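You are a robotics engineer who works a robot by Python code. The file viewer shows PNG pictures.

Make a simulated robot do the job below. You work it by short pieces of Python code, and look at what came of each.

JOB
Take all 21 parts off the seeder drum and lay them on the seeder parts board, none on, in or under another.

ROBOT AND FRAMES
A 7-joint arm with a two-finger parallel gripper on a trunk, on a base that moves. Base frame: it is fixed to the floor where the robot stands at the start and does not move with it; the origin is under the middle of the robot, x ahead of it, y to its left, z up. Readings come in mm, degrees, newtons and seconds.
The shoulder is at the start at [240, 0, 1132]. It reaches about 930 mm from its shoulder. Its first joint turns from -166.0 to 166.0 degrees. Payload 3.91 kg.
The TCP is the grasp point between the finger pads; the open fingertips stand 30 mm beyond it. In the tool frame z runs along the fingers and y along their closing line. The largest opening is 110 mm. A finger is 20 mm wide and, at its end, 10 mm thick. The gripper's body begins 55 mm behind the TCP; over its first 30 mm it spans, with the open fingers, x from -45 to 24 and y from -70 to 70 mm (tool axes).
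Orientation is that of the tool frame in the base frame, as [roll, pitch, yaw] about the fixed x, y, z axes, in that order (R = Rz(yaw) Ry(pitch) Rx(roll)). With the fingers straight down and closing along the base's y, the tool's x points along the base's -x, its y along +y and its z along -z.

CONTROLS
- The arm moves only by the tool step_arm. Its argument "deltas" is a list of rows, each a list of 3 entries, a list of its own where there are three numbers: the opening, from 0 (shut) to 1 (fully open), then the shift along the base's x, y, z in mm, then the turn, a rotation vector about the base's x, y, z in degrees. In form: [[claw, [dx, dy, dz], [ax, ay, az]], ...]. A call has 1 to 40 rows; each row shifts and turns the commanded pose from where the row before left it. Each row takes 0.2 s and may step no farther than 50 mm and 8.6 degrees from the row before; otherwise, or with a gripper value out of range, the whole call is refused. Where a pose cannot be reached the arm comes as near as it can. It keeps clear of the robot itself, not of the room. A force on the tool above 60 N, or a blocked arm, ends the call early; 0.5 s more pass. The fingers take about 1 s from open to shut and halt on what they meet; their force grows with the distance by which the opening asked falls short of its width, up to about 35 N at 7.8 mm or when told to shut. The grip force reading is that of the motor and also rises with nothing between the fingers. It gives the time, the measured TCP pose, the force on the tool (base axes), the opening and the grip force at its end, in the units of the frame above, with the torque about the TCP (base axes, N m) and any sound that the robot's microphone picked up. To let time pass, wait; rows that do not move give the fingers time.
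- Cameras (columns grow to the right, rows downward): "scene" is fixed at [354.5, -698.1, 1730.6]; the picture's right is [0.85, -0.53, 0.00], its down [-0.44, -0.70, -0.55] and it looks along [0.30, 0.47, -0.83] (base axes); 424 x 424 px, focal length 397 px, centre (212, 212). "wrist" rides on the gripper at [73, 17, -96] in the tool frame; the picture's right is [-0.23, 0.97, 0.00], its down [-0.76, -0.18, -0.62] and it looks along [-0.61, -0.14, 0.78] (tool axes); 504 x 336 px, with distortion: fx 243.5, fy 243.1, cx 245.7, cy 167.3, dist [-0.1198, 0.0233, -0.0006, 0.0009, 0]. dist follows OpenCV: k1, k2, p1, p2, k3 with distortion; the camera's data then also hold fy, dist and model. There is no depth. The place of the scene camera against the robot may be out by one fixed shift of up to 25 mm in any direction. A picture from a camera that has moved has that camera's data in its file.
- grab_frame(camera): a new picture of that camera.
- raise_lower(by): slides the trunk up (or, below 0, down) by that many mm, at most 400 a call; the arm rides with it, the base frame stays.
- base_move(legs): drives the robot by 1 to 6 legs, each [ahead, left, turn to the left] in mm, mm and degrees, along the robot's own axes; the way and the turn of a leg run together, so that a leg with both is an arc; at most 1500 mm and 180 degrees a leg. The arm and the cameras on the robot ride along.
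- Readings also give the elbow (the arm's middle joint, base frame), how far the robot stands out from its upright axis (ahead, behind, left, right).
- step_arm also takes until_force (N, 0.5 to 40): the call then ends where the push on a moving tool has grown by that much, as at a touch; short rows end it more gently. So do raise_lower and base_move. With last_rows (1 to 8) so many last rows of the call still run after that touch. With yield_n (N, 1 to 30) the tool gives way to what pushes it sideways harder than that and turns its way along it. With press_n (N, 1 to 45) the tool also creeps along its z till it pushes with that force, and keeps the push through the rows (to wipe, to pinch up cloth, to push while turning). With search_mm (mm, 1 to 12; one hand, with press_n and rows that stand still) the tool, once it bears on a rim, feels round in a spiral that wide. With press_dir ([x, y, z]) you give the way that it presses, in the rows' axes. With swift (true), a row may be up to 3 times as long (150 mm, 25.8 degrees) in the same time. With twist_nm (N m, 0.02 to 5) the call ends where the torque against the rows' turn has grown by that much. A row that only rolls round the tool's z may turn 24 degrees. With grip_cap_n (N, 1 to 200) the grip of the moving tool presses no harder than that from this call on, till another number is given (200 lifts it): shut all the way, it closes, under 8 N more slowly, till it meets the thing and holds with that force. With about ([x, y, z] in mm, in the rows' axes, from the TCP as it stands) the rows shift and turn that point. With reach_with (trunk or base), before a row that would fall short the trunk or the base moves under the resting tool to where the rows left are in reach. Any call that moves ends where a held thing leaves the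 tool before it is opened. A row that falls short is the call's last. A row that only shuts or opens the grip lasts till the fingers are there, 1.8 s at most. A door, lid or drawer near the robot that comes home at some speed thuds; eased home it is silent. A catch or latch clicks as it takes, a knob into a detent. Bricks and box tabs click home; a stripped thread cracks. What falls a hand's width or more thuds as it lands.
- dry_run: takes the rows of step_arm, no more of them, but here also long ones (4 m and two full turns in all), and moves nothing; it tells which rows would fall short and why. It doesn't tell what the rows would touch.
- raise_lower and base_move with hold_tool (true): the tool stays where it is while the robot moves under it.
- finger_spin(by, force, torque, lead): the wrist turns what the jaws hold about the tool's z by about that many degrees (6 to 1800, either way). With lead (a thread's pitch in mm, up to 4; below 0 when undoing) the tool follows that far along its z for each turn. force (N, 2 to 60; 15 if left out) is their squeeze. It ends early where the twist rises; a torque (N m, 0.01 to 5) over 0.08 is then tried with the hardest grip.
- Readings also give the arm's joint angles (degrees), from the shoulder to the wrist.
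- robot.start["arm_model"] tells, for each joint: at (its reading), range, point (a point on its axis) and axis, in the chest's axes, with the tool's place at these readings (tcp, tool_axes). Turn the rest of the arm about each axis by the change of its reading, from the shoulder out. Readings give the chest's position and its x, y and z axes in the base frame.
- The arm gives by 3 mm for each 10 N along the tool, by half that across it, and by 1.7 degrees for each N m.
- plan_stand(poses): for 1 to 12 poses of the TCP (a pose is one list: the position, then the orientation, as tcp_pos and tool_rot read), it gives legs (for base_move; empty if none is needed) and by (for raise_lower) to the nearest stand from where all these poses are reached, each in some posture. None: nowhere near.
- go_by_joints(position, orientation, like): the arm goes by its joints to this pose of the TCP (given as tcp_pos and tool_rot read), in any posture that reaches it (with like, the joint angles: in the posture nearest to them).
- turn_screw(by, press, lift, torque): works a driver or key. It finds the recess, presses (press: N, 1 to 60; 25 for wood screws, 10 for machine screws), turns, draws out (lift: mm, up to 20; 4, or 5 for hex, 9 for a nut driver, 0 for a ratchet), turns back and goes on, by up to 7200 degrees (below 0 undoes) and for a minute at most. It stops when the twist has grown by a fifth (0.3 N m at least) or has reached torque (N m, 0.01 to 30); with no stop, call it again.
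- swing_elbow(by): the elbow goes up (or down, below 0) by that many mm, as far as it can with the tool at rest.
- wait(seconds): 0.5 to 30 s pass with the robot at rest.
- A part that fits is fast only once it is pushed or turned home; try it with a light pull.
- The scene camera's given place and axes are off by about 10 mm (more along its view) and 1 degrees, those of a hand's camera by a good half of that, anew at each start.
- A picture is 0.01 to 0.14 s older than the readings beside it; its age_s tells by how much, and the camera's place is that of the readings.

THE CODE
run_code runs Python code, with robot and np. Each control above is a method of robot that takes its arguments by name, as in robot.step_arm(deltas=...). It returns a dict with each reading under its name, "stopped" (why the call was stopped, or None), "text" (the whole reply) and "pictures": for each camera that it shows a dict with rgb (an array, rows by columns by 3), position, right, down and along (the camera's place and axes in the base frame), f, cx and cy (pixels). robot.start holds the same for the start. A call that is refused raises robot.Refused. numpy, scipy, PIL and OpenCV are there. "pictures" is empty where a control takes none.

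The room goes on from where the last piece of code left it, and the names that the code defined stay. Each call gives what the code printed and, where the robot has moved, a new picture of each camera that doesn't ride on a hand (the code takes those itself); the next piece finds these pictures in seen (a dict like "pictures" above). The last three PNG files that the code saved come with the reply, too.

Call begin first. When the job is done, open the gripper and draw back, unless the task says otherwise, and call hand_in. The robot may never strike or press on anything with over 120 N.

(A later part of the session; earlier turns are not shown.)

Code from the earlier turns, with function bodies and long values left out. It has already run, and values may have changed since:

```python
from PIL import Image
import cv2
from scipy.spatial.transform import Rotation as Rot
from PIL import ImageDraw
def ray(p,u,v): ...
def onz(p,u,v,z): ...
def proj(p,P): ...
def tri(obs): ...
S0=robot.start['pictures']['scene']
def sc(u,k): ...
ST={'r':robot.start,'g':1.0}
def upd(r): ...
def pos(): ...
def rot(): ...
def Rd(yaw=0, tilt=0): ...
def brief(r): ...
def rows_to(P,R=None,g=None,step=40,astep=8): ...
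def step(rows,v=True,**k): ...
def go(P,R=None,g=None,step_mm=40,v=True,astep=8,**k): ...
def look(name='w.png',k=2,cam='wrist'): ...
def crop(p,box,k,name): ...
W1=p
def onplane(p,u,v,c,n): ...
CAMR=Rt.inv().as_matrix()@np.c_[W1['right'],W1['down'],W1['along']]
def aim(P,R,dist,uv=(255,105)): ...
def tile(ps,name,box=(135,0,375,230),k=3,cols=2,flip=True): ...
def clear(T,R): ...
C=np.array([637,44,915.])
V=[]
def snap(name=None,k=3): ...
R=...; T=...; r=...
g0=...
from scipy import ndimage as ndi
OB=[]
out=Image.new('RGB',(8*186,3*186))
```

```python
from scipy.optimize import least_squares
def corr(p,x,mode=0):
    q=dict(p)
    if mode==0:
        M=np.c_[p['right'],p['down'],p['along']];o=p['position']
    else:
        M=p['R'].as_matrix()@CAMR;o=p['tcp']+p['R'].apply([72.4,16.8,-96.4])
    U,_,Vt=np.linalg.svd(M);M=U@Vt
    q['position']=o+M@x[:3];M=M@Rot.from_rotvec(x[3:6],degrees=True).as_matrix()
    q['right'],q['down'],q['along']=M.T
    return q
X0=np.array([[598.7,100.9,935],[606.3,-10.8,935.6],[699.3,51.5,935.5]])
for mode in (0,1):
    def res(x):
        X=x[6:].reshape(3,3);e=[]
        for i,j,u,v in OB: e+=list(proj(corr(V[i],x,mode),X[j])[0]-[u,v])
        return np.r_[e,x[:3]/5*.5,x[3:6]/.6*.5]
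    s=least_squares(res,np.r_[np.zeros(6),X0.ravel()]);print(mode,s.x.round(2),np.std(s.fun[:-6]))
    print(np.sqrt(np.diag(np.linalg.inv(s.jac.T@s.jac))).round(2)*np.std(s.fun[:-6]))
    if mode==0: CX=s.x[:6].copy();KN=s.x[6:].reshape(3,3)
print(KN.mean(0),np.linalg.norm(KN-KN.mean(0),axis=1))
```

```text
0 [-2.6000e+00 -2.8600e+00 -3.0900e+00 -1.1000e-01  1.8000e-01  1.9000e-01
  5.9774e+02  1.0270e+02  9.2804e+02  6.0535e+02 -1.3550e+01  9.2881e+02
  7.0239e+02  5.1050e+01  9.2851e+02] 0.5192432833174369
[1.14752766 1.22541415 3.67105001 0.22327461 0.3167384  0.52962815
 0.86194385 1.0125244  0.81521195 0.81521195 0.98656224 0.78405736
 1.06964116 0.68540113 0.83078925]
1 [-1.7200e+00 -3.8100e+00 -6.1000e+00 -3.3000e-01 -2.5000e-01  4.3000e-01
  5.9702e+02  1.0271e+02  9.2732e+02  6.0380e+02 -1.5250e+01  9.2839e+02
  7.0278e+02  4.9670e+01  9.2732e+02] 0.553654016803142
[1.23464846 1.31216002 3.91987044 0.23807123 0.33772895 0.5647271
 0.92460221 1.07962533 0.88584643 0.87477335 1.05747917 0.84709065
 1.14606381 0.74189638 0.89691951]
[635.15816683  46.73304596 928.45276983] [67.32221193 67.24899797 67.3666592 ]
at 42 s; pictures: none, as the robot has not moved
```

```python
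np.set_printoptions(suppress=True,precision=2,linewidth=160)
def toolcam(x):
    p=dict(W1);p.update(position=np.array([72.4,16.8,-96.4]),right=CAMR[:,0],down=CAMR[:,1],along=CAMR[:,2]);return corr(p,x,0)
F=[[10,-55,30],[-10,-55,30],[10,55,30],[-10,55,30]]
print((proj(toolcam(np.zeros(6)),F)+.5)*3); print((proj(toolcam(CX),F)+.5)*3)
for x in (np.zeros(6),CX):
  for uv in [(480,440),(517,505),(1028,325),(1027,395)]:
    print(onz(toolcam(x),sc(uv[0],3),sc(uv[1],3),30))
out=Image.new('RGB',(1400,700))
out.paste(Image.fromarray(V[0]['rgb']).crop((120,130,190,200)).resize((700,700),Image.BICUBIC),(0,0))
out.paste(Image.fromarray(V[0]['rgb']).crop((325,95,395,165)).resize((700,700),Image.BICUBIC),(700,0));out.save('a.png')
```

```text
[[ 465.51  414.7 ]
 [ 505.34  489.98]
 [1015.55  298.15]
 [1016.51  390.19]]
[[ 480.1   429.47]
 [ 518.56  502.37]
 [1020.13  315.68]
 [1020.54  404.34]]
[  3.39 -54.7   30.  ]
[-14.71 -54.14  30.  ]
[ 3.87 57.4  30.  ]
[-11.75  57.23  30.  ]
[  7.43 -56.13  30.  ]
[-10.78 -55.61  30.  ]
[ 7.59 56.6  30.  ]
[-8.18 56.43 30.  ]
at 42 s; pictures: a.png
```

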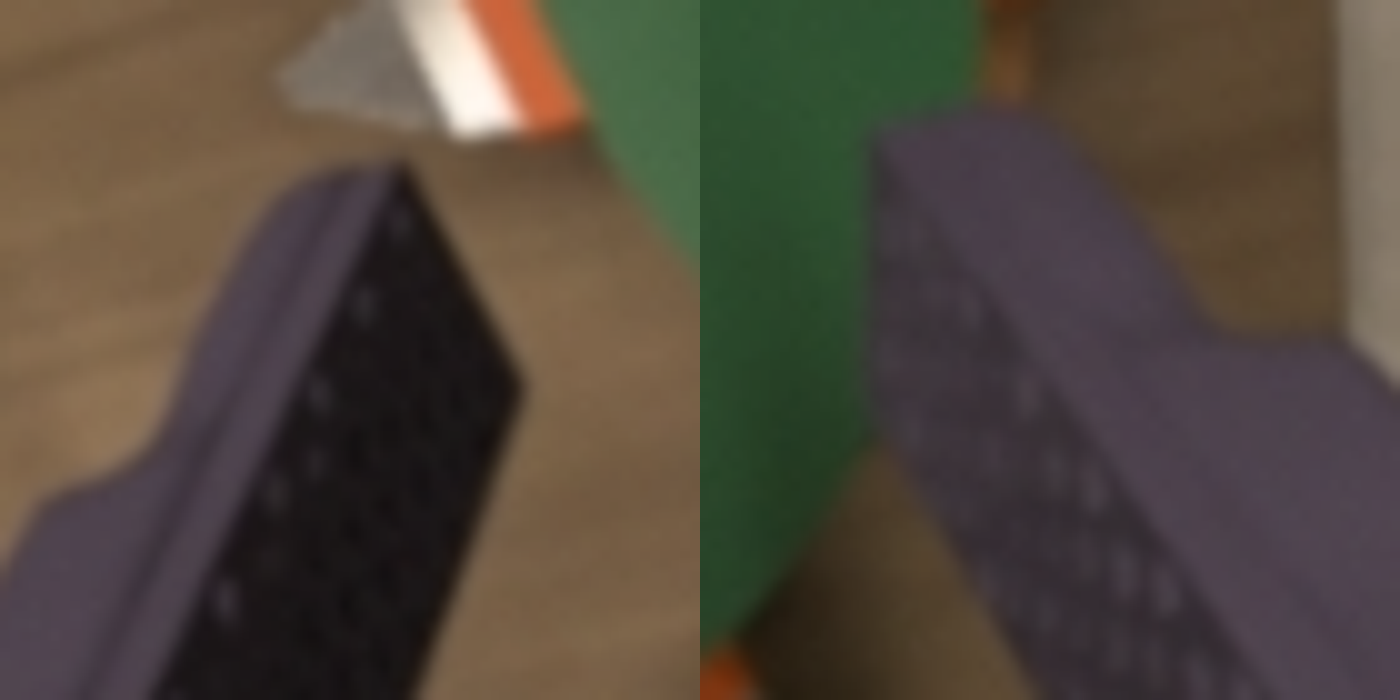

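```python
FT=[((159.8,145.5),(1,-55)),((172,168),(-1,-55)),((341.7,107.8),(1,55)),((341.7,136.5),(-1,55))]
def res(x):
    X=x[6:15].reshape(3,3);e=[]
    for i,j,u,v in OB: e+=list(proj(corr(V[i],x,0),X[j])[0]-[u,v])
    for uv,(s,y) in FT: e+=list(proj(toolcam(x),[s*x[15],y,30])[0]-uv)
    return np.r_[e,x[:3]/5*.5,x[3:6]/.6*.5]
s=least_squares(res,np.r_[CX,KN.ravel(),9]);print(s.x,np.std(s.fun[:-6]),s.fun[-14:-6])
CX=s.x[:6].copy();KN=s.x[6:15].reshape(3,3);print(KN.mean(0),np.linalg.norm(KN-KN.mean(0),axis=1))
def cc(p): return corr(p,CX,0)
go([620,-200,1030],Rd(30,0),g=0)
r=go([620,-200,905],Rd(30,0),g=0)
p=snap('w.png',2)
r=step([[0,[0,0,-2],[0,0,0]]]*25,until_force=3);print(r['text'])
```

```text
[ -4.05  -5.29  -1.56  -0.5    0.56   0.06 597.61 102.3  926.8  605.82 -13.63 927.51 702.28  51.32 927.34   9.5 ] 0.5242113826480199 [-0.25 -0.41 -0.2   0.23 -0.04  0.03 -0.35 -0.6 ]
[635.24  46.66 927.22] [67.17 67.09 67.21]
pos [618.1, -201.1, 1028.8] rot [179.7, -0.1, -150.1] F [0.2, 0.2, 0.1] T [0.0, 0.02, -0.01] w 0.0 ff 19.1 stop None {}
pos [620.6, -197.5, 905.7] rot [-179.8, -0.1, -150.0] F [0.6, 0.7, -0.8] T [-0.04, 0.0, -0.01] w 0.0 ff 19.0 stop None {}
pos [620.8, -199.8, 891.2] rot [-179.8, -0.1, -150.0] F [0.9, -0.3, 1.0] T [0.0, 0.01, 0.03] w 0.0 ff 18.8 stop stopped in row 10: the force on the tool changed by as much as was asked; the commanded pose now lies on the row's line, as far along as the tool got {}
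time_s: 47.8
tcp_pos: [620.8, -199.8, 891.2]
tool_rot: [-179.8, -0.1, -150.0]
contact_force: [0.9, -0.3, 1.0]
ft_torque: [0.0, 0.01, 0.03]
width: 0.0
finger_force: 18.8
joint angles: [-31.0, 94.2, 97.9, 118.4, 90.3, 80.9, 63.0]
elbow: [566.2, 154.5, 1152.9]
joints allow a turn about the tool's z of: [100.0, -230.0]
trunk travel left (down, up): [-647.0, 36.0]
robot x, y, heading: [-1.2, 0.9, -0.1]
stands out: [669.0, 340.0, 340.0, 340.0]
chest position: [139.5, -0.4, 1132.4]
chest axes: [[1.0, 0.0, 0.0001], [0.0, 1.0, 0.0], [-0.0001, 0.0, 1.0]]
stopped in row 10: the force on the tool changed by as much as was asked; the commanded pose now lies on the row's line, as far along as the tool got
at 48 s; pictures: scene, w.png
```

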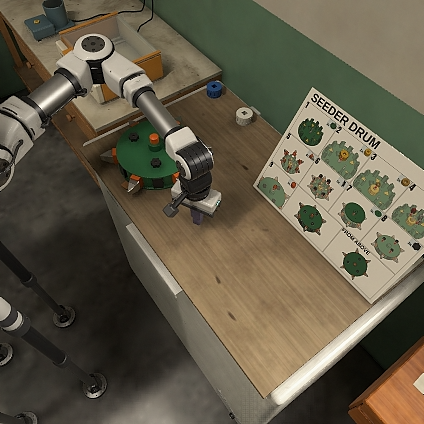

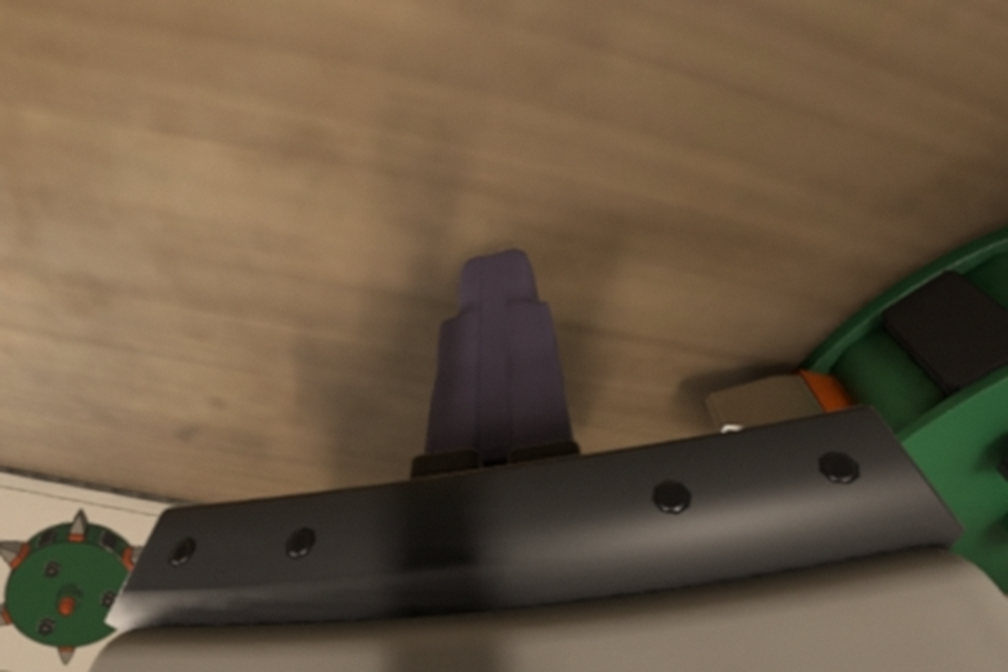

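```python
for i in range(4):
    r=step([[0,[0,0,-1],[0,0,0]],[0,[0,0,0],[0,0,0]],[0,[0,0,0],[0,0,0]]])
    if r['contact_force'][2]>6: break
print(r['text'])
r=step([[0,[0,0,20],[0,0,0]]])
```

```text
pos [620.8, -199.8, 891.2] rot [-179.8, -0.1, -150.0] F [-0.3, -0.1, 2.7] T [0.01, 0.02, 0.02] w 0.0 ff 19.7 stop None {}
pos [620.8, -199.8, 891.2] rot [-179.8, -0.1, -150.0] F [0.3, 0.2, 4.9] T [0.01, 0.06, -0.04] w 0.0 ff 18.9 stop None {}
pos [620.8, -199.8, 891.2] rot [-179.8, -0.1, -150.0] F [-0.1, 0.5, 7.9] T [0.01, 0.07, 0.02] w 0.0 ff 19.0 stop None {}
time_s: 49.8
tcp_pos: [620.8, -199.8, 891.2]
tool_rot: [-179.8, -0.1, -150.0]
contact_force: [-0.1, 0.5, 7.9]
mean force: [0.43, 0.87, 7.31]
ft_torque: [0.01, 0.07, 0.02]
width: 0.0
finger_force: 19.0
joint angles: [-31.0, 94.1, 97.9, 118.3, 90.3, 80.9, 63.1]
elbow: [566.2, 154.5, 1152.9]
joints allow a turn about the tool's z of: [100.0, -230.0]
trunk travel left (down, up): [-647.0, 36.0]
robot x, y, heading: [-1.2, 0.9, -0.1]
stands out: [669.0, 340.0, 340.0, 340.0]
chest position: [139.2, -0.2, 1132.6]
chest axes: [[1.0, 0.0, 0.0005], [0.0, 1.0, -0.0002], [-0.0005, 0.0002, 1.0]]
pos [619.9, -199.5, 908.5] rot [-179.8, -0.1, -150.0] F [-0.2, 0.3, -0.3] T [0.05, 0.0, -0.01] w 0.0 ff 18.8 stop None {}
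at 50 s; pictures: scene
```

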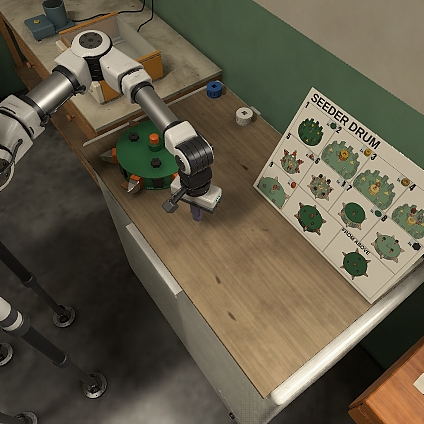

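```python
ZB=861.2
C=np.array([635.2,46.7,920.])
go([620,-200,1020],Rd(30,0),g=1)
SV=[]
for yaw,tilt,dist in [(100,30,330),(60,25,320)]:
    R=Rd(yaw,tilt);T=aim(C,R,dist,(255,110));print(T)
    d=robot.dry_run(deltas=rows_to(T,R))['text'];print(d)
    r=go(T,R);SV.append(snap())
tile(SV,'a.png',box=(130,30,380,190),k=5,cols=1)
```

```text
pos [619.8, -199.2, 1020.4] rot [-179.9, 0.3, -150.3] F [0.5, 0.3, 0.6] T [0.03, 0.03, -0.03] w 109.8 ff 0.0 stop None {}
[ 660.35 -109.85 1061.36]
every row is in reach
pos [662.2, -110.3, 1061.3] rot [-179.8, 29.9, -79.4] F [-0.1, -0.7, 0.0] T [0.03, 0.01, -0.02] w 109.8 ff 0.0 stop None {}
[ 564.63  -71.86 1068.22]
every row is in reach
pos [563.7, -72.7, 1068.0] rot [179.8, 25.2, -120.3] F [0.6, 0.8, -0.7] T [0.01, -0.01, 0.0] w 109.8 ff 0.0 stop None {}
at 57 s; pictures: scene, a.png
```

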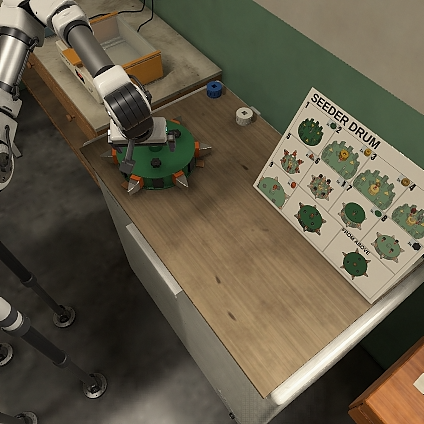

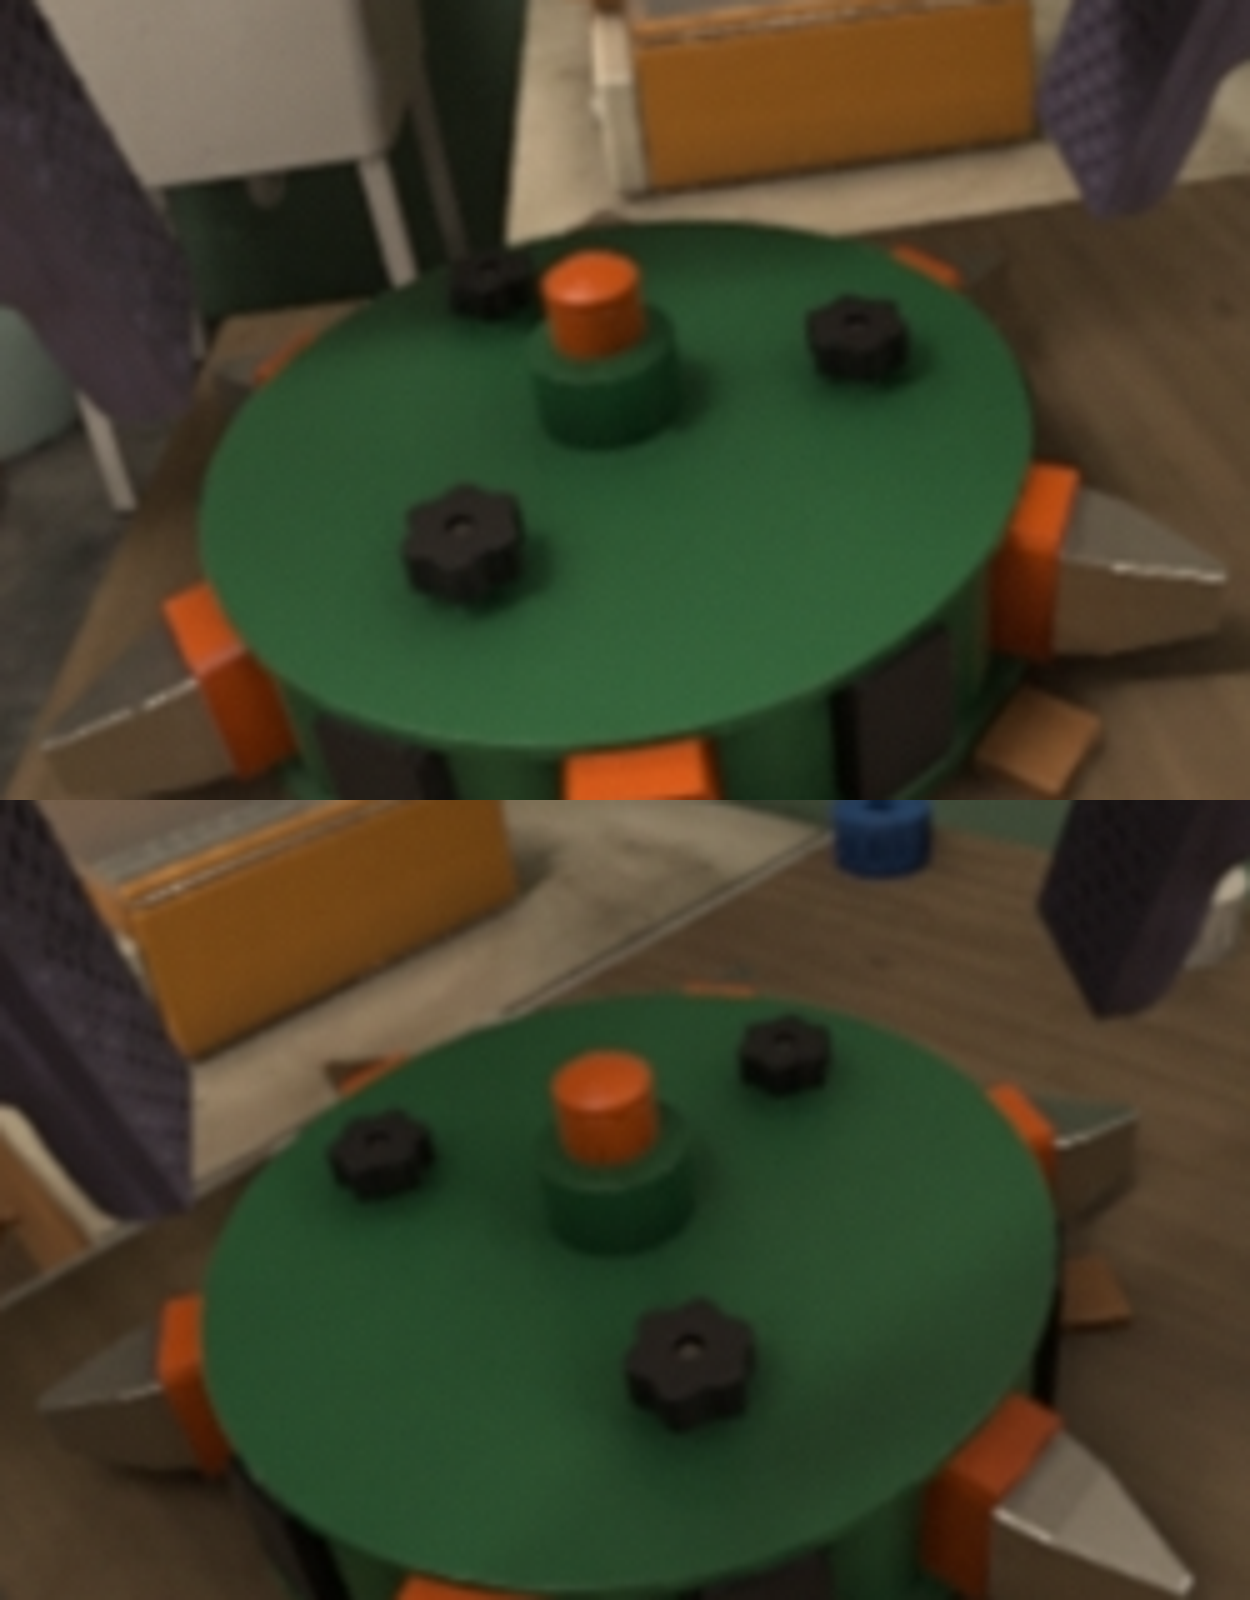

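```python
def uf(x,y,box=(130,30,380,190),k=5): return box[2]-(x+.5)/k-.5, box[3]-(y+.5)/k-.5
def axh(p,uv,c):
    # closest approach of the ray to the vertical axis at c: (height, distance)
    o,d=ray(p,*uv);t=((np.array(c[:2])-o[:2])@d[:2])/(d[:2]@d[:2]);X=o+t*d;return round(X[2],1),round(np.linalg.norm(X[:2]-c[:2]),1)
a,b=cc(SV[0]),cc(SV[1])
for n,uv in [('capL',(543,288)),('capR',(640,271)),('captop',(592,272)),('bossL',(530,356)),('bossR',(675,330)),('bossbotL',(540,415)),('bossbotR',(682,392))]: print(n,axh(a,uf(*uv),C))
for n,uv in [('capL',(553,292)),('capR',(654,278)),('captop',(603,275)),('bossL',(538,365)),('bossR',(692,342))]: print(n,axh(b,uf(*uv),C))
print('knobtop',axh(a,uf(459,523),KN[1]),axh(b,uf(690,545),KN[1]),axh(a,uf(856,318),KN[2]))
rim=[(a,uf(*q)) for q in [(200,520),(300,698),(500,745),(700,722),(900,635),(1033,430),(900,255),(680,222),(400,308)]]+[(b,uf(*q)) for q in [(203,530),(330,735),(570,785),(800,735),(1058,430),(900,232),(700,192),(450,240)]]
def rr(x): return [np.linalg.norm(onz(p,*uv,x[2])[:2]-x[:2])-x[3] for p,uv in rim]
s=least_squares(rr,[635,46,915,110]);print(s.x,s.fun)
def circ(c,r,z,n=72):
    t=np.linspace(0,2*np.pi,n);return np.c_[c[0]+r*np.cos(t),c[1]+r*np.sin(t),np.full(n,z)]
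def overlay(p,curves,name=None,box=(0,0,504,336),k=3,gain=1.0):
    im=Image.fromarray((p['rgb']*float(gain)).clip(0,255).astype(np.uint8)).crop(box);im=im.resize((im.width*k,im.height*k),Image.BICUBIC);d=ImageDraw.Draw(im)
    for cv in curves:
        uv=(proj(p,cv)-box[:2]+.5)*k
        if len(uv)==1: x,y=uv[0];d.ellipse([x-2,y-2,x+2,y+2],fill='cyan')
        else: d.line([tuple(q) for q in uv],fill='cyan',width=1)
    if name: im.save(name)
    return im
def ortho(p,c,z,half=150,k=4,name=None,gain=1.0,grid=0):
    # top view: x up, y to the left
    n=int(2*half*k);jj,ii=np.meshgrid(np.arange(n),np.arange(n))
    P=np.c_[(c[0]+half-(ii.ravel()+.5)/k),(c[1]+half-(jj.ravel()+.5)/k),np.full(n*n,z)]
    uv=proj(p,P).astype(np.float32)
    Q=P-p['position'];zz=Q@p['along'];bad=(zz<1)|(np.hypot(Q@p['right'],Q@p['down'])/np.maximum(zz,1)>1.6);uv[bad]=-10
    im=cv2.remap(p['rgb'],uv[:,0].reshape(n,n),uv[:,1].reshape(n,n),cv2.INTER_CUBIC)
    im=Image.fromarray((im*float(gain)).clip(0,255).astype(np.uint8))
    if grid:
        d=ImageDraw.Draw(im)
        for x in np.arange(np.ceil((c[0]-half)/grid)*grid,c[0]+half,grid):
            i=(c[0]+half-x)*k;d.text((2,i-5),str(int(x)),fill='yellow')
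            for y in np.arange(np.ceil((c[1]-half)/grid)*grid,c[1]+half,grid):
                j=(c[1]+half-y)*k;d.ellipse([j-1,i-1,j+1,i+1],fill='cyan')
        for y in np.arange(np.ceil((c[1]-half)/grid)*grid,c[1]+half,grid): d.text(((c[1]+half-y)*k-8,2),str(int(y)),fill='yellow')
    if name: im.save(name)
    return im
ortho(cc(V[0]),C,930,half=120,k=4,name='a.png',gain=1.5,grid=20)
```

```text
capL (np.float64(955.5), np.float64(12.9))
capR (np.float64(955.6), np.float64(12.0))
captop (np.float64(957.4), np.float64(0.1))
bossL (np.float64(936.9), np.float64(19.3))
bossR (np.float64(937.1), np.float64(18.8))
bossbotL (np.float64(918.4), np.float64(19.7))
bossbotR (np.float64(917.7), np.float64(18.4))
capL (np.float64(955.3), np.float64(12.8))
capR (np.float64(954.6), np.float64(12.0))
captop (np.float64(957.4), np.float64(0.2))
bossL (np.float64(935.1), np.float64(19.7))
bossR (np.float64(934.3), np.float64(19.3))
knobtop (np.float64(931.9), np.float64(0.9)) (np.float64(932.2), np.float64(0.3)) (np.float64(932.4), np.float64(0.9))
[637.16  48.43 913.67 108.67] [ 3.29  3.72  0.39 -1.77 -2.2  -2.11  1.18  0.18 -8.19  0.79  1.74 -0.42 -1.88 -0.03  1.6   1.88  1.84]
at 57 s; pictures: a.png
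```

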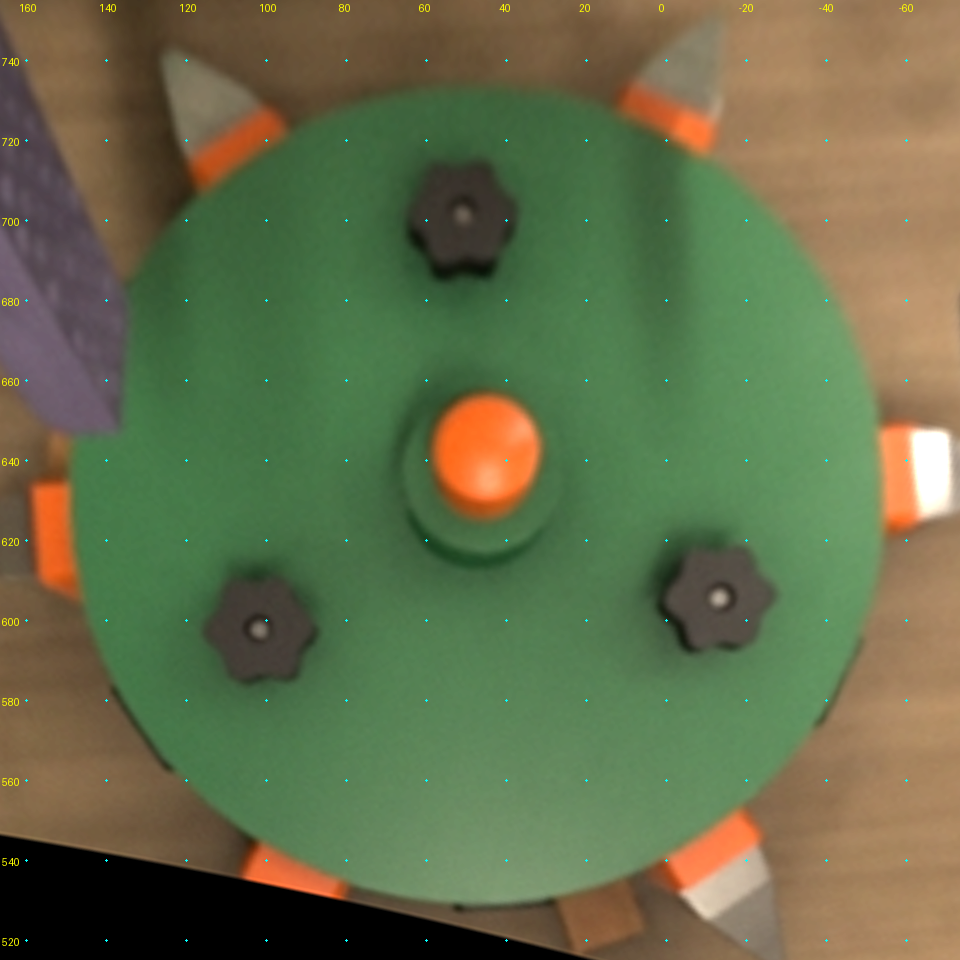

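```python
def fine(P,R=None,g=None,tol=0.6,n=2):
    for i in range(n):
        d=np.array(P)-pos();a=0 if R is None else (R*rot().inv()).magnitude()*57.3
        if np.linalg.norm(d)<tol and a<0.4: break
        go(P,R,g,v=False)
    brief(ST['r'])
def hold(n=3,g=None): 
    g=ST['g'] if g is None else g
    return [[g,[0,0,0],[0,0,0]]]*n
R=Rd(60,0)
go([635.2,46.7,1040],R,g=45/110)
go([635.2,46.7,995],R)
p=snap()
overlay(cc(p),[circ(C,12,955),circ(C,19,936)]+[circ(k,14,932) for k in KN],'a.png')
print(ST['r']['joint angles'])
```

```text
pos [634.4, 47.2, 1040.5] rot [179.9, -0.2, -120.0] F [0.5, 1.2, 0.7] T [0.01, -0.01, -0.01] w 44.6 ff 0.1 stop None {}
pos [637.1, 47.9, 995.7] rot [179.8, -0.2, -120.0] F [0.7, 0.7, -0.5] T [0.01, 0.01, -0.03] w 44.6 ff 0.1 stop None {}
[-68.7, 94.6, 81.6, 123.1, 81.4, 94.6, 65.0]
at 60 s; pictures: scene, a.png
```

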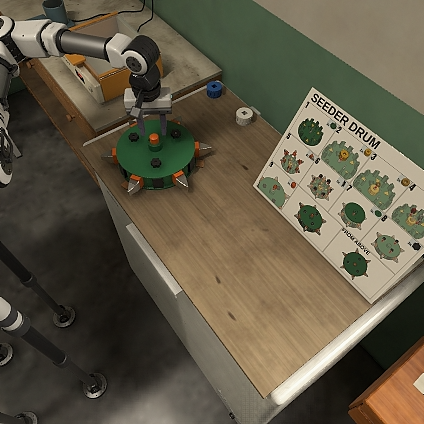

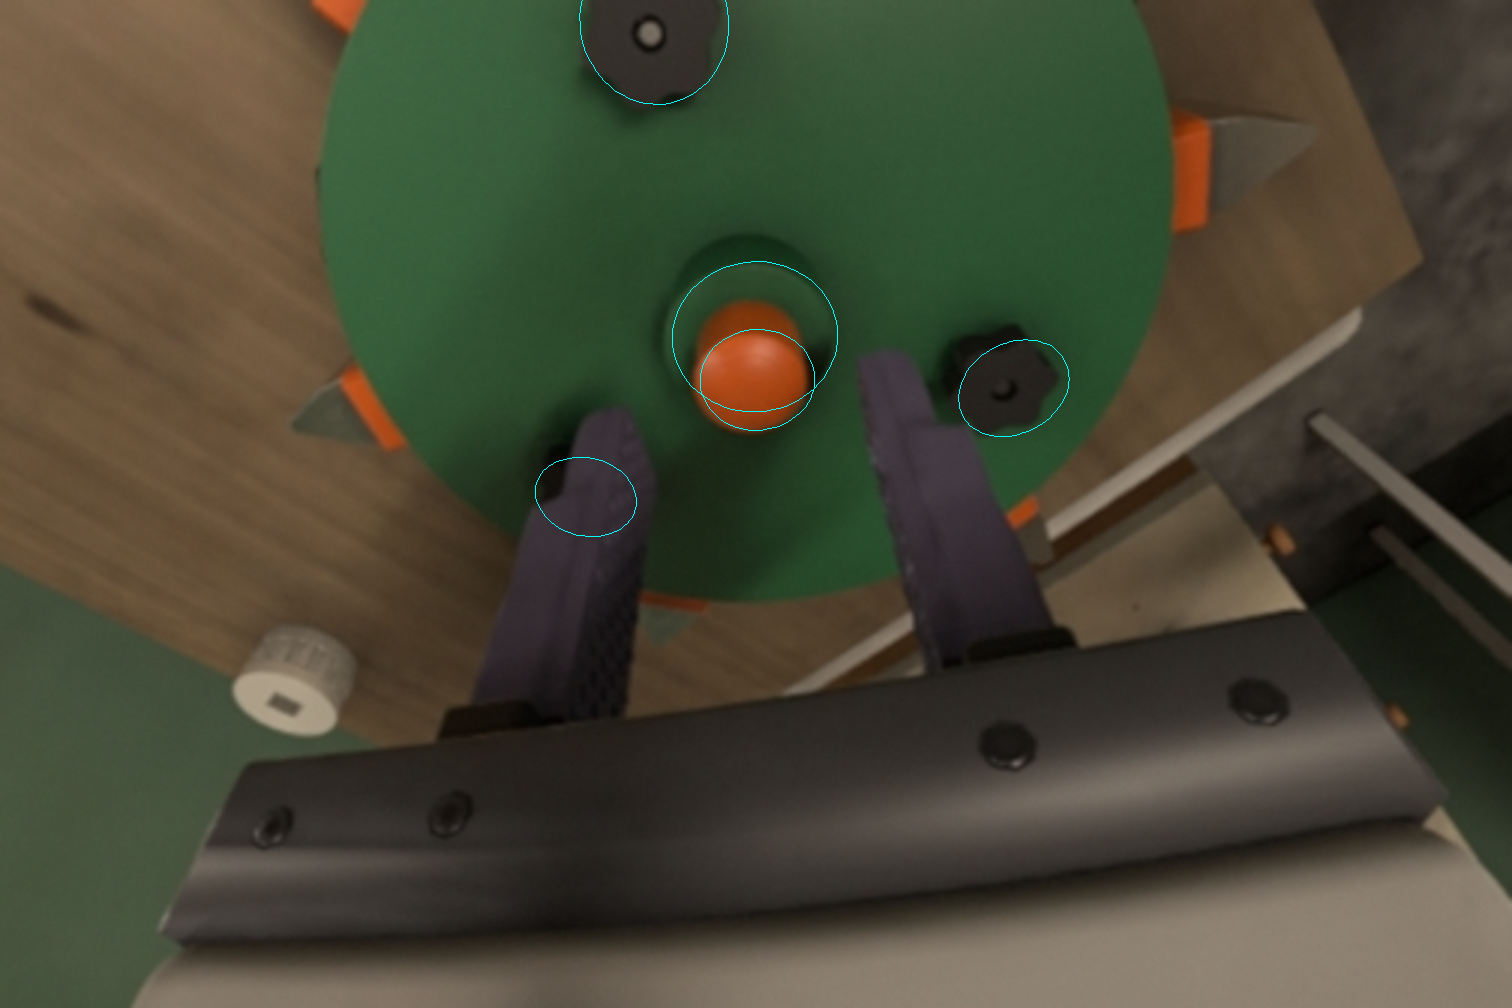

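```python
ST['cmd']=np.array([635.9,47.2,995.2]);ST['cR']=Rd(60,0)
def pos(): return ST['cmd'].copy()
def rot(): return ST['cR']
def mpos(): return np.array(ST['r']['tcp_pos'],float)
def mrot(): return Rot.from_euler('xyz',ST['r']['tool_rot'],degrees=True)
def force(r=None):
    r=r or ST['r'];return np.array(r.get('mean force',r['contact_force']),float)
def sync():
    F=force();ST['cmd']=mpos()-F*[.15,.15,.3]*(np.linalg.norm(F)>2);ST['cR']=mrot()
def extra(r):
    return [l for l in r['text'].split('\n') if not any(l.startswith(k) for k in ('time_s','tcp_pos','tool_rot','contact_force','mean force','ft_torque','width','finger_force','joint angles','elbow','joints allow','trunk travel','robot x','stands out','chest'))]
def brief(r):
    print('cmd',ST['cmd'].round(1),'pos',r.get('tcp_pos'),'rot',r.get('tool_rot'),'F',force(r).round(1),'T',r.get('ft_torque'),'w',r.get('width'),'ff',r.get('finger_force'),*extra(r))
def step(rows,v=True,**k):
    r=upd(robot.step_arm(deltas=rows,**k)); ST['g']=rows[-1][0]
    if r.get('stopped') or any(q in k for q in ('yield_n','press_n','about')): sync()
    else:
        for g,d,a in rows: ST['cmd']=ST['cmd']+d;ST['cR']=Rot.from_rotvec(a,degrees=True)*ST['cR']
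        if np.linalg.norm(force(r))<2.5:
            e=mpos()-ST['cmd']
            if np.linalg.norm(e)>4: print('!! off by',e);sync()
            else:
                ST['cmd']=ST['cmd']+0.25*e
                ST['cR']=Rot.from_rotvec(0.25*(mrot()*ST['cR'].inv()).as_rotvec())*ST['cR']
    if v or r.get('stopped') or extra(r): brief(r)
    return r
def rel(d,n=1,a=(0,0,0),g=None,h=0,**k):
    g=ST['g'] if g is None else g
    return step([[float(g),(np.array(d,float)/n).tolist(),(np.array(a,float)/n).tolist()]]*n+hold(h,g),**k)
def grip(g,n=3,**k): return step(hold(n,float(g)),**k)
def relax(n=3,z=False):
    for i in range(n):
        F=force()
        if np.linalg.norm(F[:2])<1.2 and (not z or abs(F[2])<1.5): break
        rel([F[0]*.13,F[1]*.13,F[2]*.28*z],h=4)
def snap(name=None,k=3):
    r=upd(robot.wait(seconds=0.5))
    p=look(name,k);p['tcp']=mpos();p['R']=mrot();p['cmd']=pos();p['cR']=rot();V.append(p);return p
r=go([635.2,46.7,969],R,step_mm=5,until_force=4)
r=grip(0,4,grip_cap_n=200)
r=grip(0,4)
relax()
p=snap('w.png',2)
```

```text
cmd [635.4  46.6 968.8] pos [635.9, 46.2, 968.3] rot [179.9, -0.1, -120.0] F [-0.1 -0.3  0.7] T [0.02, 0.01, 0.0] w 44.6 ff 0.0
cmd [635.2  46.8 968.7] pos [634.7, 47.5, 968.5] rot [179.8, -0.1, -120.0] F [-1.3  0.6  0.2] T [-0.01, 0.02, -0.02] w 23.0 ff 34.3
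cmd [635.1  47.  968.7] pos [634.7, 47.5, 968.5] rot [179.8, -0.1, -120.0] F [-2.   1.4  0.1] T [0.03, 0.07, -0.01] w 23.0 ff 34.6
cmd [634.8  47.2 968.7] pos [634.7, 47.5, 968.5] rot [179.8, -0.1, -120.0] F [-2.1  1.5  0. ] T [0.03, 0.02, -0.03] w 23.0 ff 35.0
cmd [634.6  47.4 968.6] pos [634.7, 47.5, 968.5] rot [179.9, -0.1, -120.0] F [-0.4  0.   0. ] T [0.0, -0.07, -0.01] w 23.0 ff 34.7
at 66 s; pictures: scene, w.png
```

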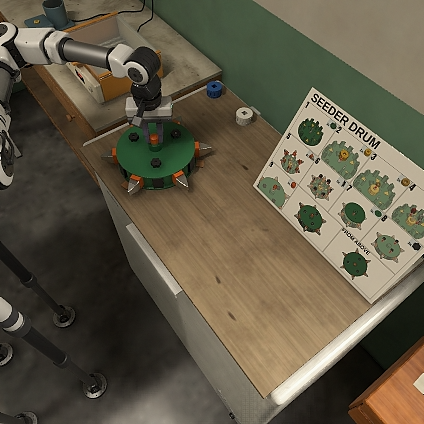

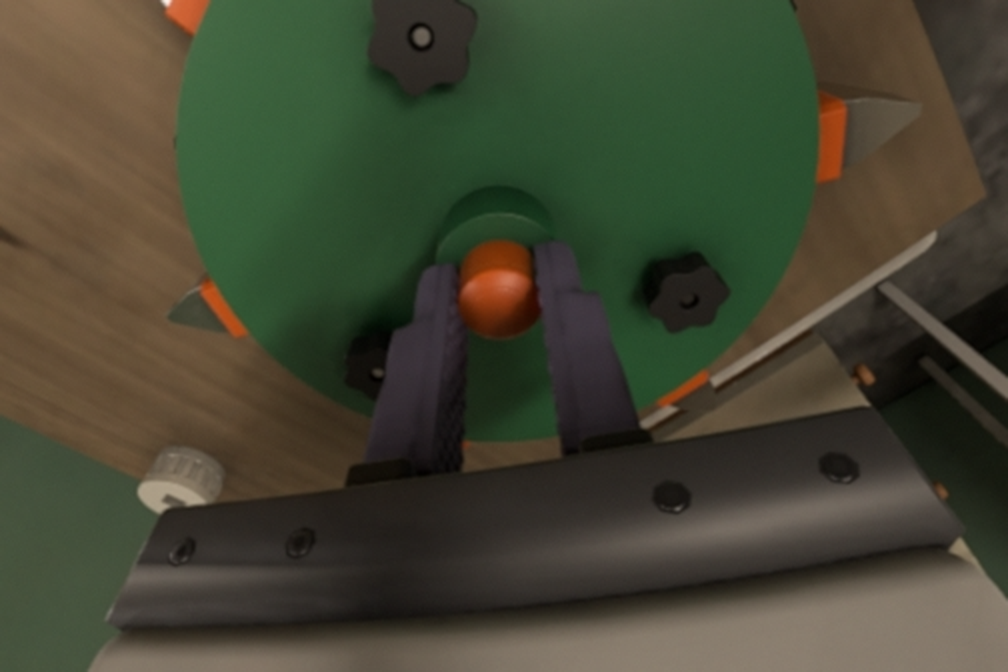

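```python
for i in range(10):
    r=rel([0,0,1],h=3)
    if force()[2]<-12: break
p=snap('w.png',2)
```

```text
cmd [634.6  47.4 969.6] pos [634.7, 47.5, 968.5] rot [179.9, -0.1, -120.0] F [ 0.3 -0.4 -2.6] T [0.03, -0.01, 0.03] w 23.0 ff 34.7
cmd [634.6  47.4 970.6] pos [634.7, 47.5, 968.5] rot [179.8, -0.2, -120.0] F [-0.4 -0.  -5.8] T [0.0, 0.02, -0.02] w 23.0 ff 35.3
cmd [634.8  47.  971.7] pos [635.4, 46.0, 971.7] rot [179.9, -0.1, -120.0] F [ 0.1  0.2 -0. ] T [0.02, -0.02, 0.04] w 23.0 ff 34.8 heard: pop
cmd [634.9  47.  972.5] pos [635.3, 47.0, 972.1] rot [179.9, -0.1, -120.0] F [-0.2 -0.1 -0.3] T [0.01, 0.0, 0.02] w 23.0 ff 34.5
cmd [635.   47.  973.5] pos [635.1, 46.9, 973.3] rot [179.9, -0.1, -120.0] F [ 0.1 -0.2 -0.3] T [0.01, 0.0, 0.03] w 23.0 ff 34.9
cmd [634.7  46.6 974.3] pos [634.1, 45.5, 973.8] rot [179.9, -0.1, -120.0] F [-0.2 -0.   0. ] T [-0.06, 0.04, 0.01] w 23.0 ff 34.3
cmd [634.9  46.6 975.1] pos [635.2, 46.6, 974.6] rot [179.9, -0.1, -120.0] F [ 0.3 -0.1 -0. ] T [0.02, 0.01, 0.0] w 23.0 ff 35.0
cmd [635.   46.8 976.2] pos [635.3, 47.2, 976.6] rot [179.9, -0.1, -120.0] F [0.2 0.1 0.1] T [-0.03, 0.02, -0.01] w 23.0 ff 34.7
cmd [635.   46.9 977.2] pos [635.0, 47.3, 976.9] rot [179.9, -0.1, -120.0] F [ 0.2  0.1 -0. ] T [0.0, -0.02, 0.0] w 23.0 ff 35.1
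cmd [634.8  47.2 977.9] pos [634.2, 48.3, 977.3] rot [179.9, -0.1, -120.0] F [-0.1 -0.2 -0.2] T [-0.02, 0.02, -0.02] w 23.0 ff 35.2
at 76 s; pictures: scene, w.png
```

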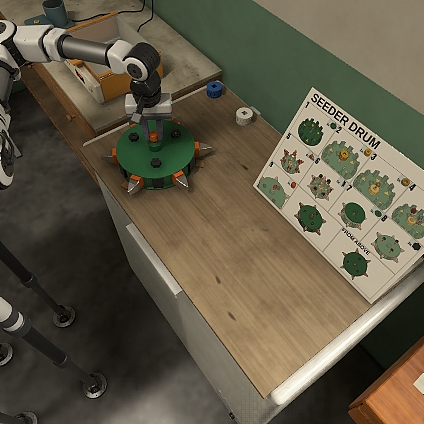

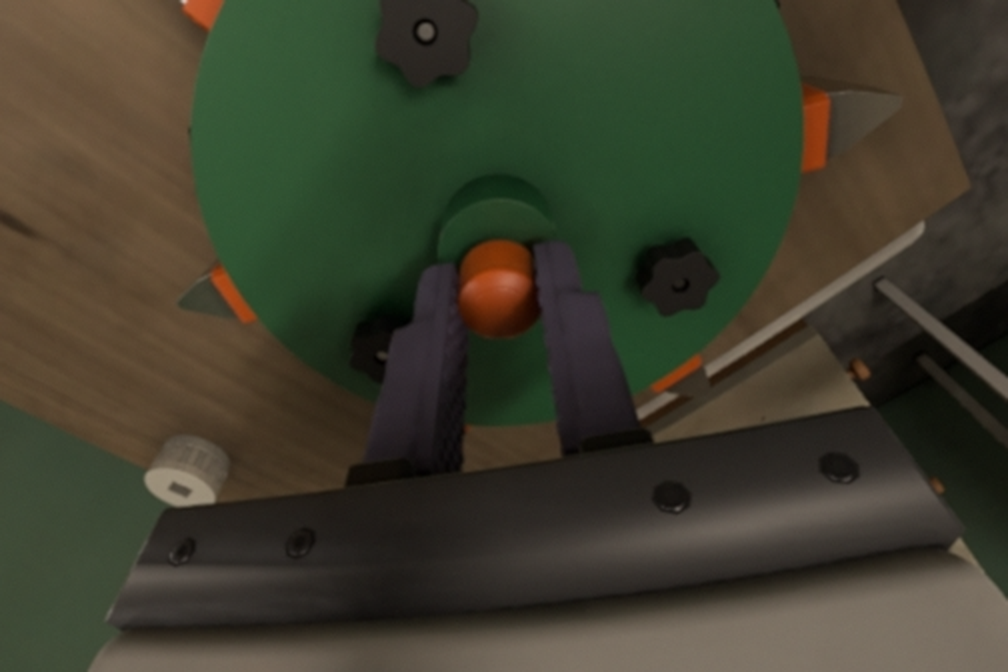

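```python
rel([0,0,30],n=6,until_force=6)
go([635,47,1060])
p=snap()
go([600,-250,1100],Rd(0,0));p1=snap()
go([600,-480,1100],Rd(0,0));p2=snap()
out=Image.new('RGB',(1500,1000))
out.paste(ortho(cc(p1),[690,-220],ZB,half=250,k=1.5,grid=50,gain=1.3),(0,0))
out.paste(ortho(cc(p2),[690,-450],ZB,half=250,k=1.5,grid=50,gain=1.3),(750,0))
out.paste(Image.fromarray(p['rgb']).crop((150,20,400,145)).resize((500,250)),(0,750))
out.save('a.png')
ortho(S0,[700,-200],850,half=500,k=1.2,grid=50,name='b.png')
```

```text
cmd [ 634.6   47.1 1008.1] pos [634.2, 46.5, 1008.6] rot [179.9, -0.1, -120.0] F [0.5 0.  0.8] T [0.02, -0.03, -0.01] w 23.0 ff 35.1
cmd [ 634.6   46.8 1060.1] pos [633.6, 46.2, 1060.5] rot [179.9, -0.1, -120.0] F [ 0.7 -0.8 -0.8] T [0.04, -0.01, -0.01] w 23.0 ff 35.2
cmd [ 600.1 -250.  1100.5] pos [600.5, -250.2, 1102.0] rot [-179.7, 0.1, 180.0] F [ 0.  -0.7 -0.6] T [0.03, -0.01, 0.01] w 23.0 ff 34.7
cmd [ 599.9 -479.8 1099.8] pos [599.6, -479.2, 1099.3] rot [-179.7, 0.1, -179.9] F [-0.1  0.2 -0.7] T [0.01, 0.02, -0.01] w 23.0 ff 35.1
at 83 s; pictures: scene, a.png, b.png
```

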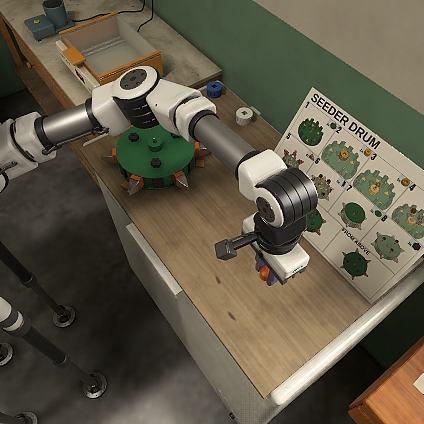

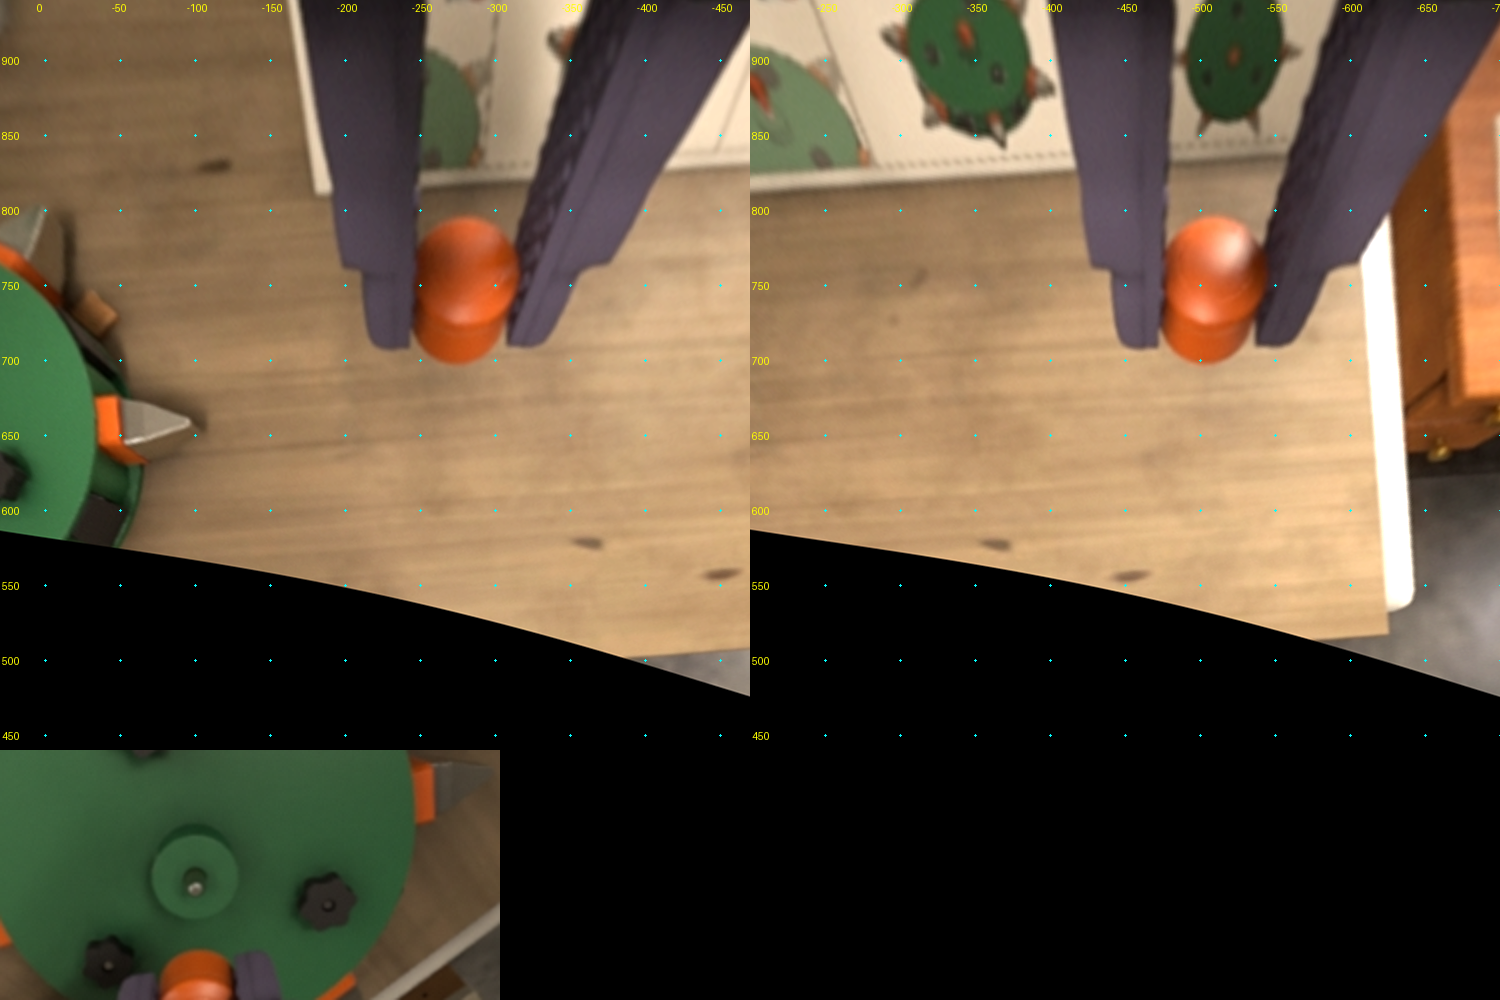

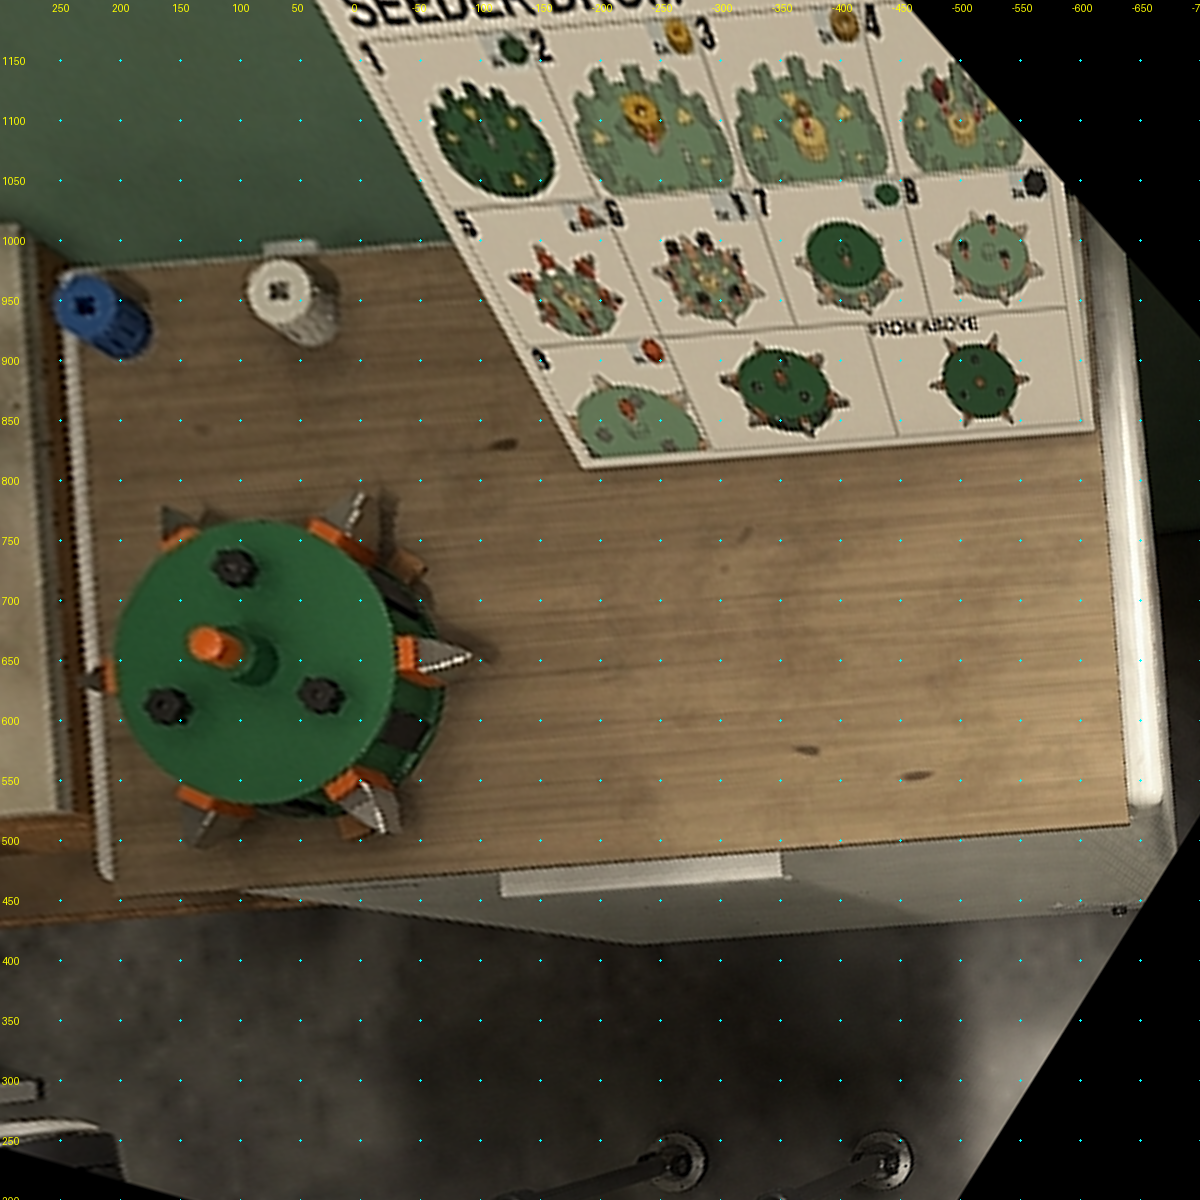

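```python
def down(zmin,f=2.5,s=1.5):
    n=int(np.ceil((pos()[2]-zmin)/s));r=None
    while n>0:
        m=min(n,40);n-=m
        r=step([[ST['g'],[0,0,-s],[0,0,0]]]*m,until_force=f,v=False)
        if r['stopped']:break
    return r
go([535,-335,1000],Rd(0,0))
go([535,-335,905],step_mm=25)
r=down(888)
r=grip(ST['g'],3)
p=snap('w.png',2)
```

```text
cmd [ 535.1 -334.8  999.6] pos [535.5, -334.2, 998.3] rot [-179.7, 0.0, -179.8] F [ 0.6 -1.   1. ] T [0.06, 0.02, -0.01] w 23.0 ff 34.5
cmd [ 535.  -334.8  905. ] pos [535.2, -334.2, 905.0] rot [-179.8, 0.1, -179.8] F [-0.6 -0.7  1. ] T [0.0, -0.03, 0.01] w 22.9 ff 35.1
cmd [ 534.5 -334.3  893.6] pos [534.5, -334.3, 893.6] rot [-179.7, 0.1, -179.8] F [-1.   0.7 -0.9] T [-0.02, -0.02, 0.01] w 22.9 ff 35.2 stopped in row 9: the force on the tool changed by as much as was asked; the commanded pose now lies on the row's line, as far along as the tool got
cmd [ 534.5 -334.3  893.6] pos [534.5, -334.3, 893.6] rot [-179.7, 0.1, -179.8] F [-0.1 -0.4  0.1] T [0.02, 0.0, -0.01] w 22.9 ff 35.0
at 90 s; pictures: scene, w.png
```

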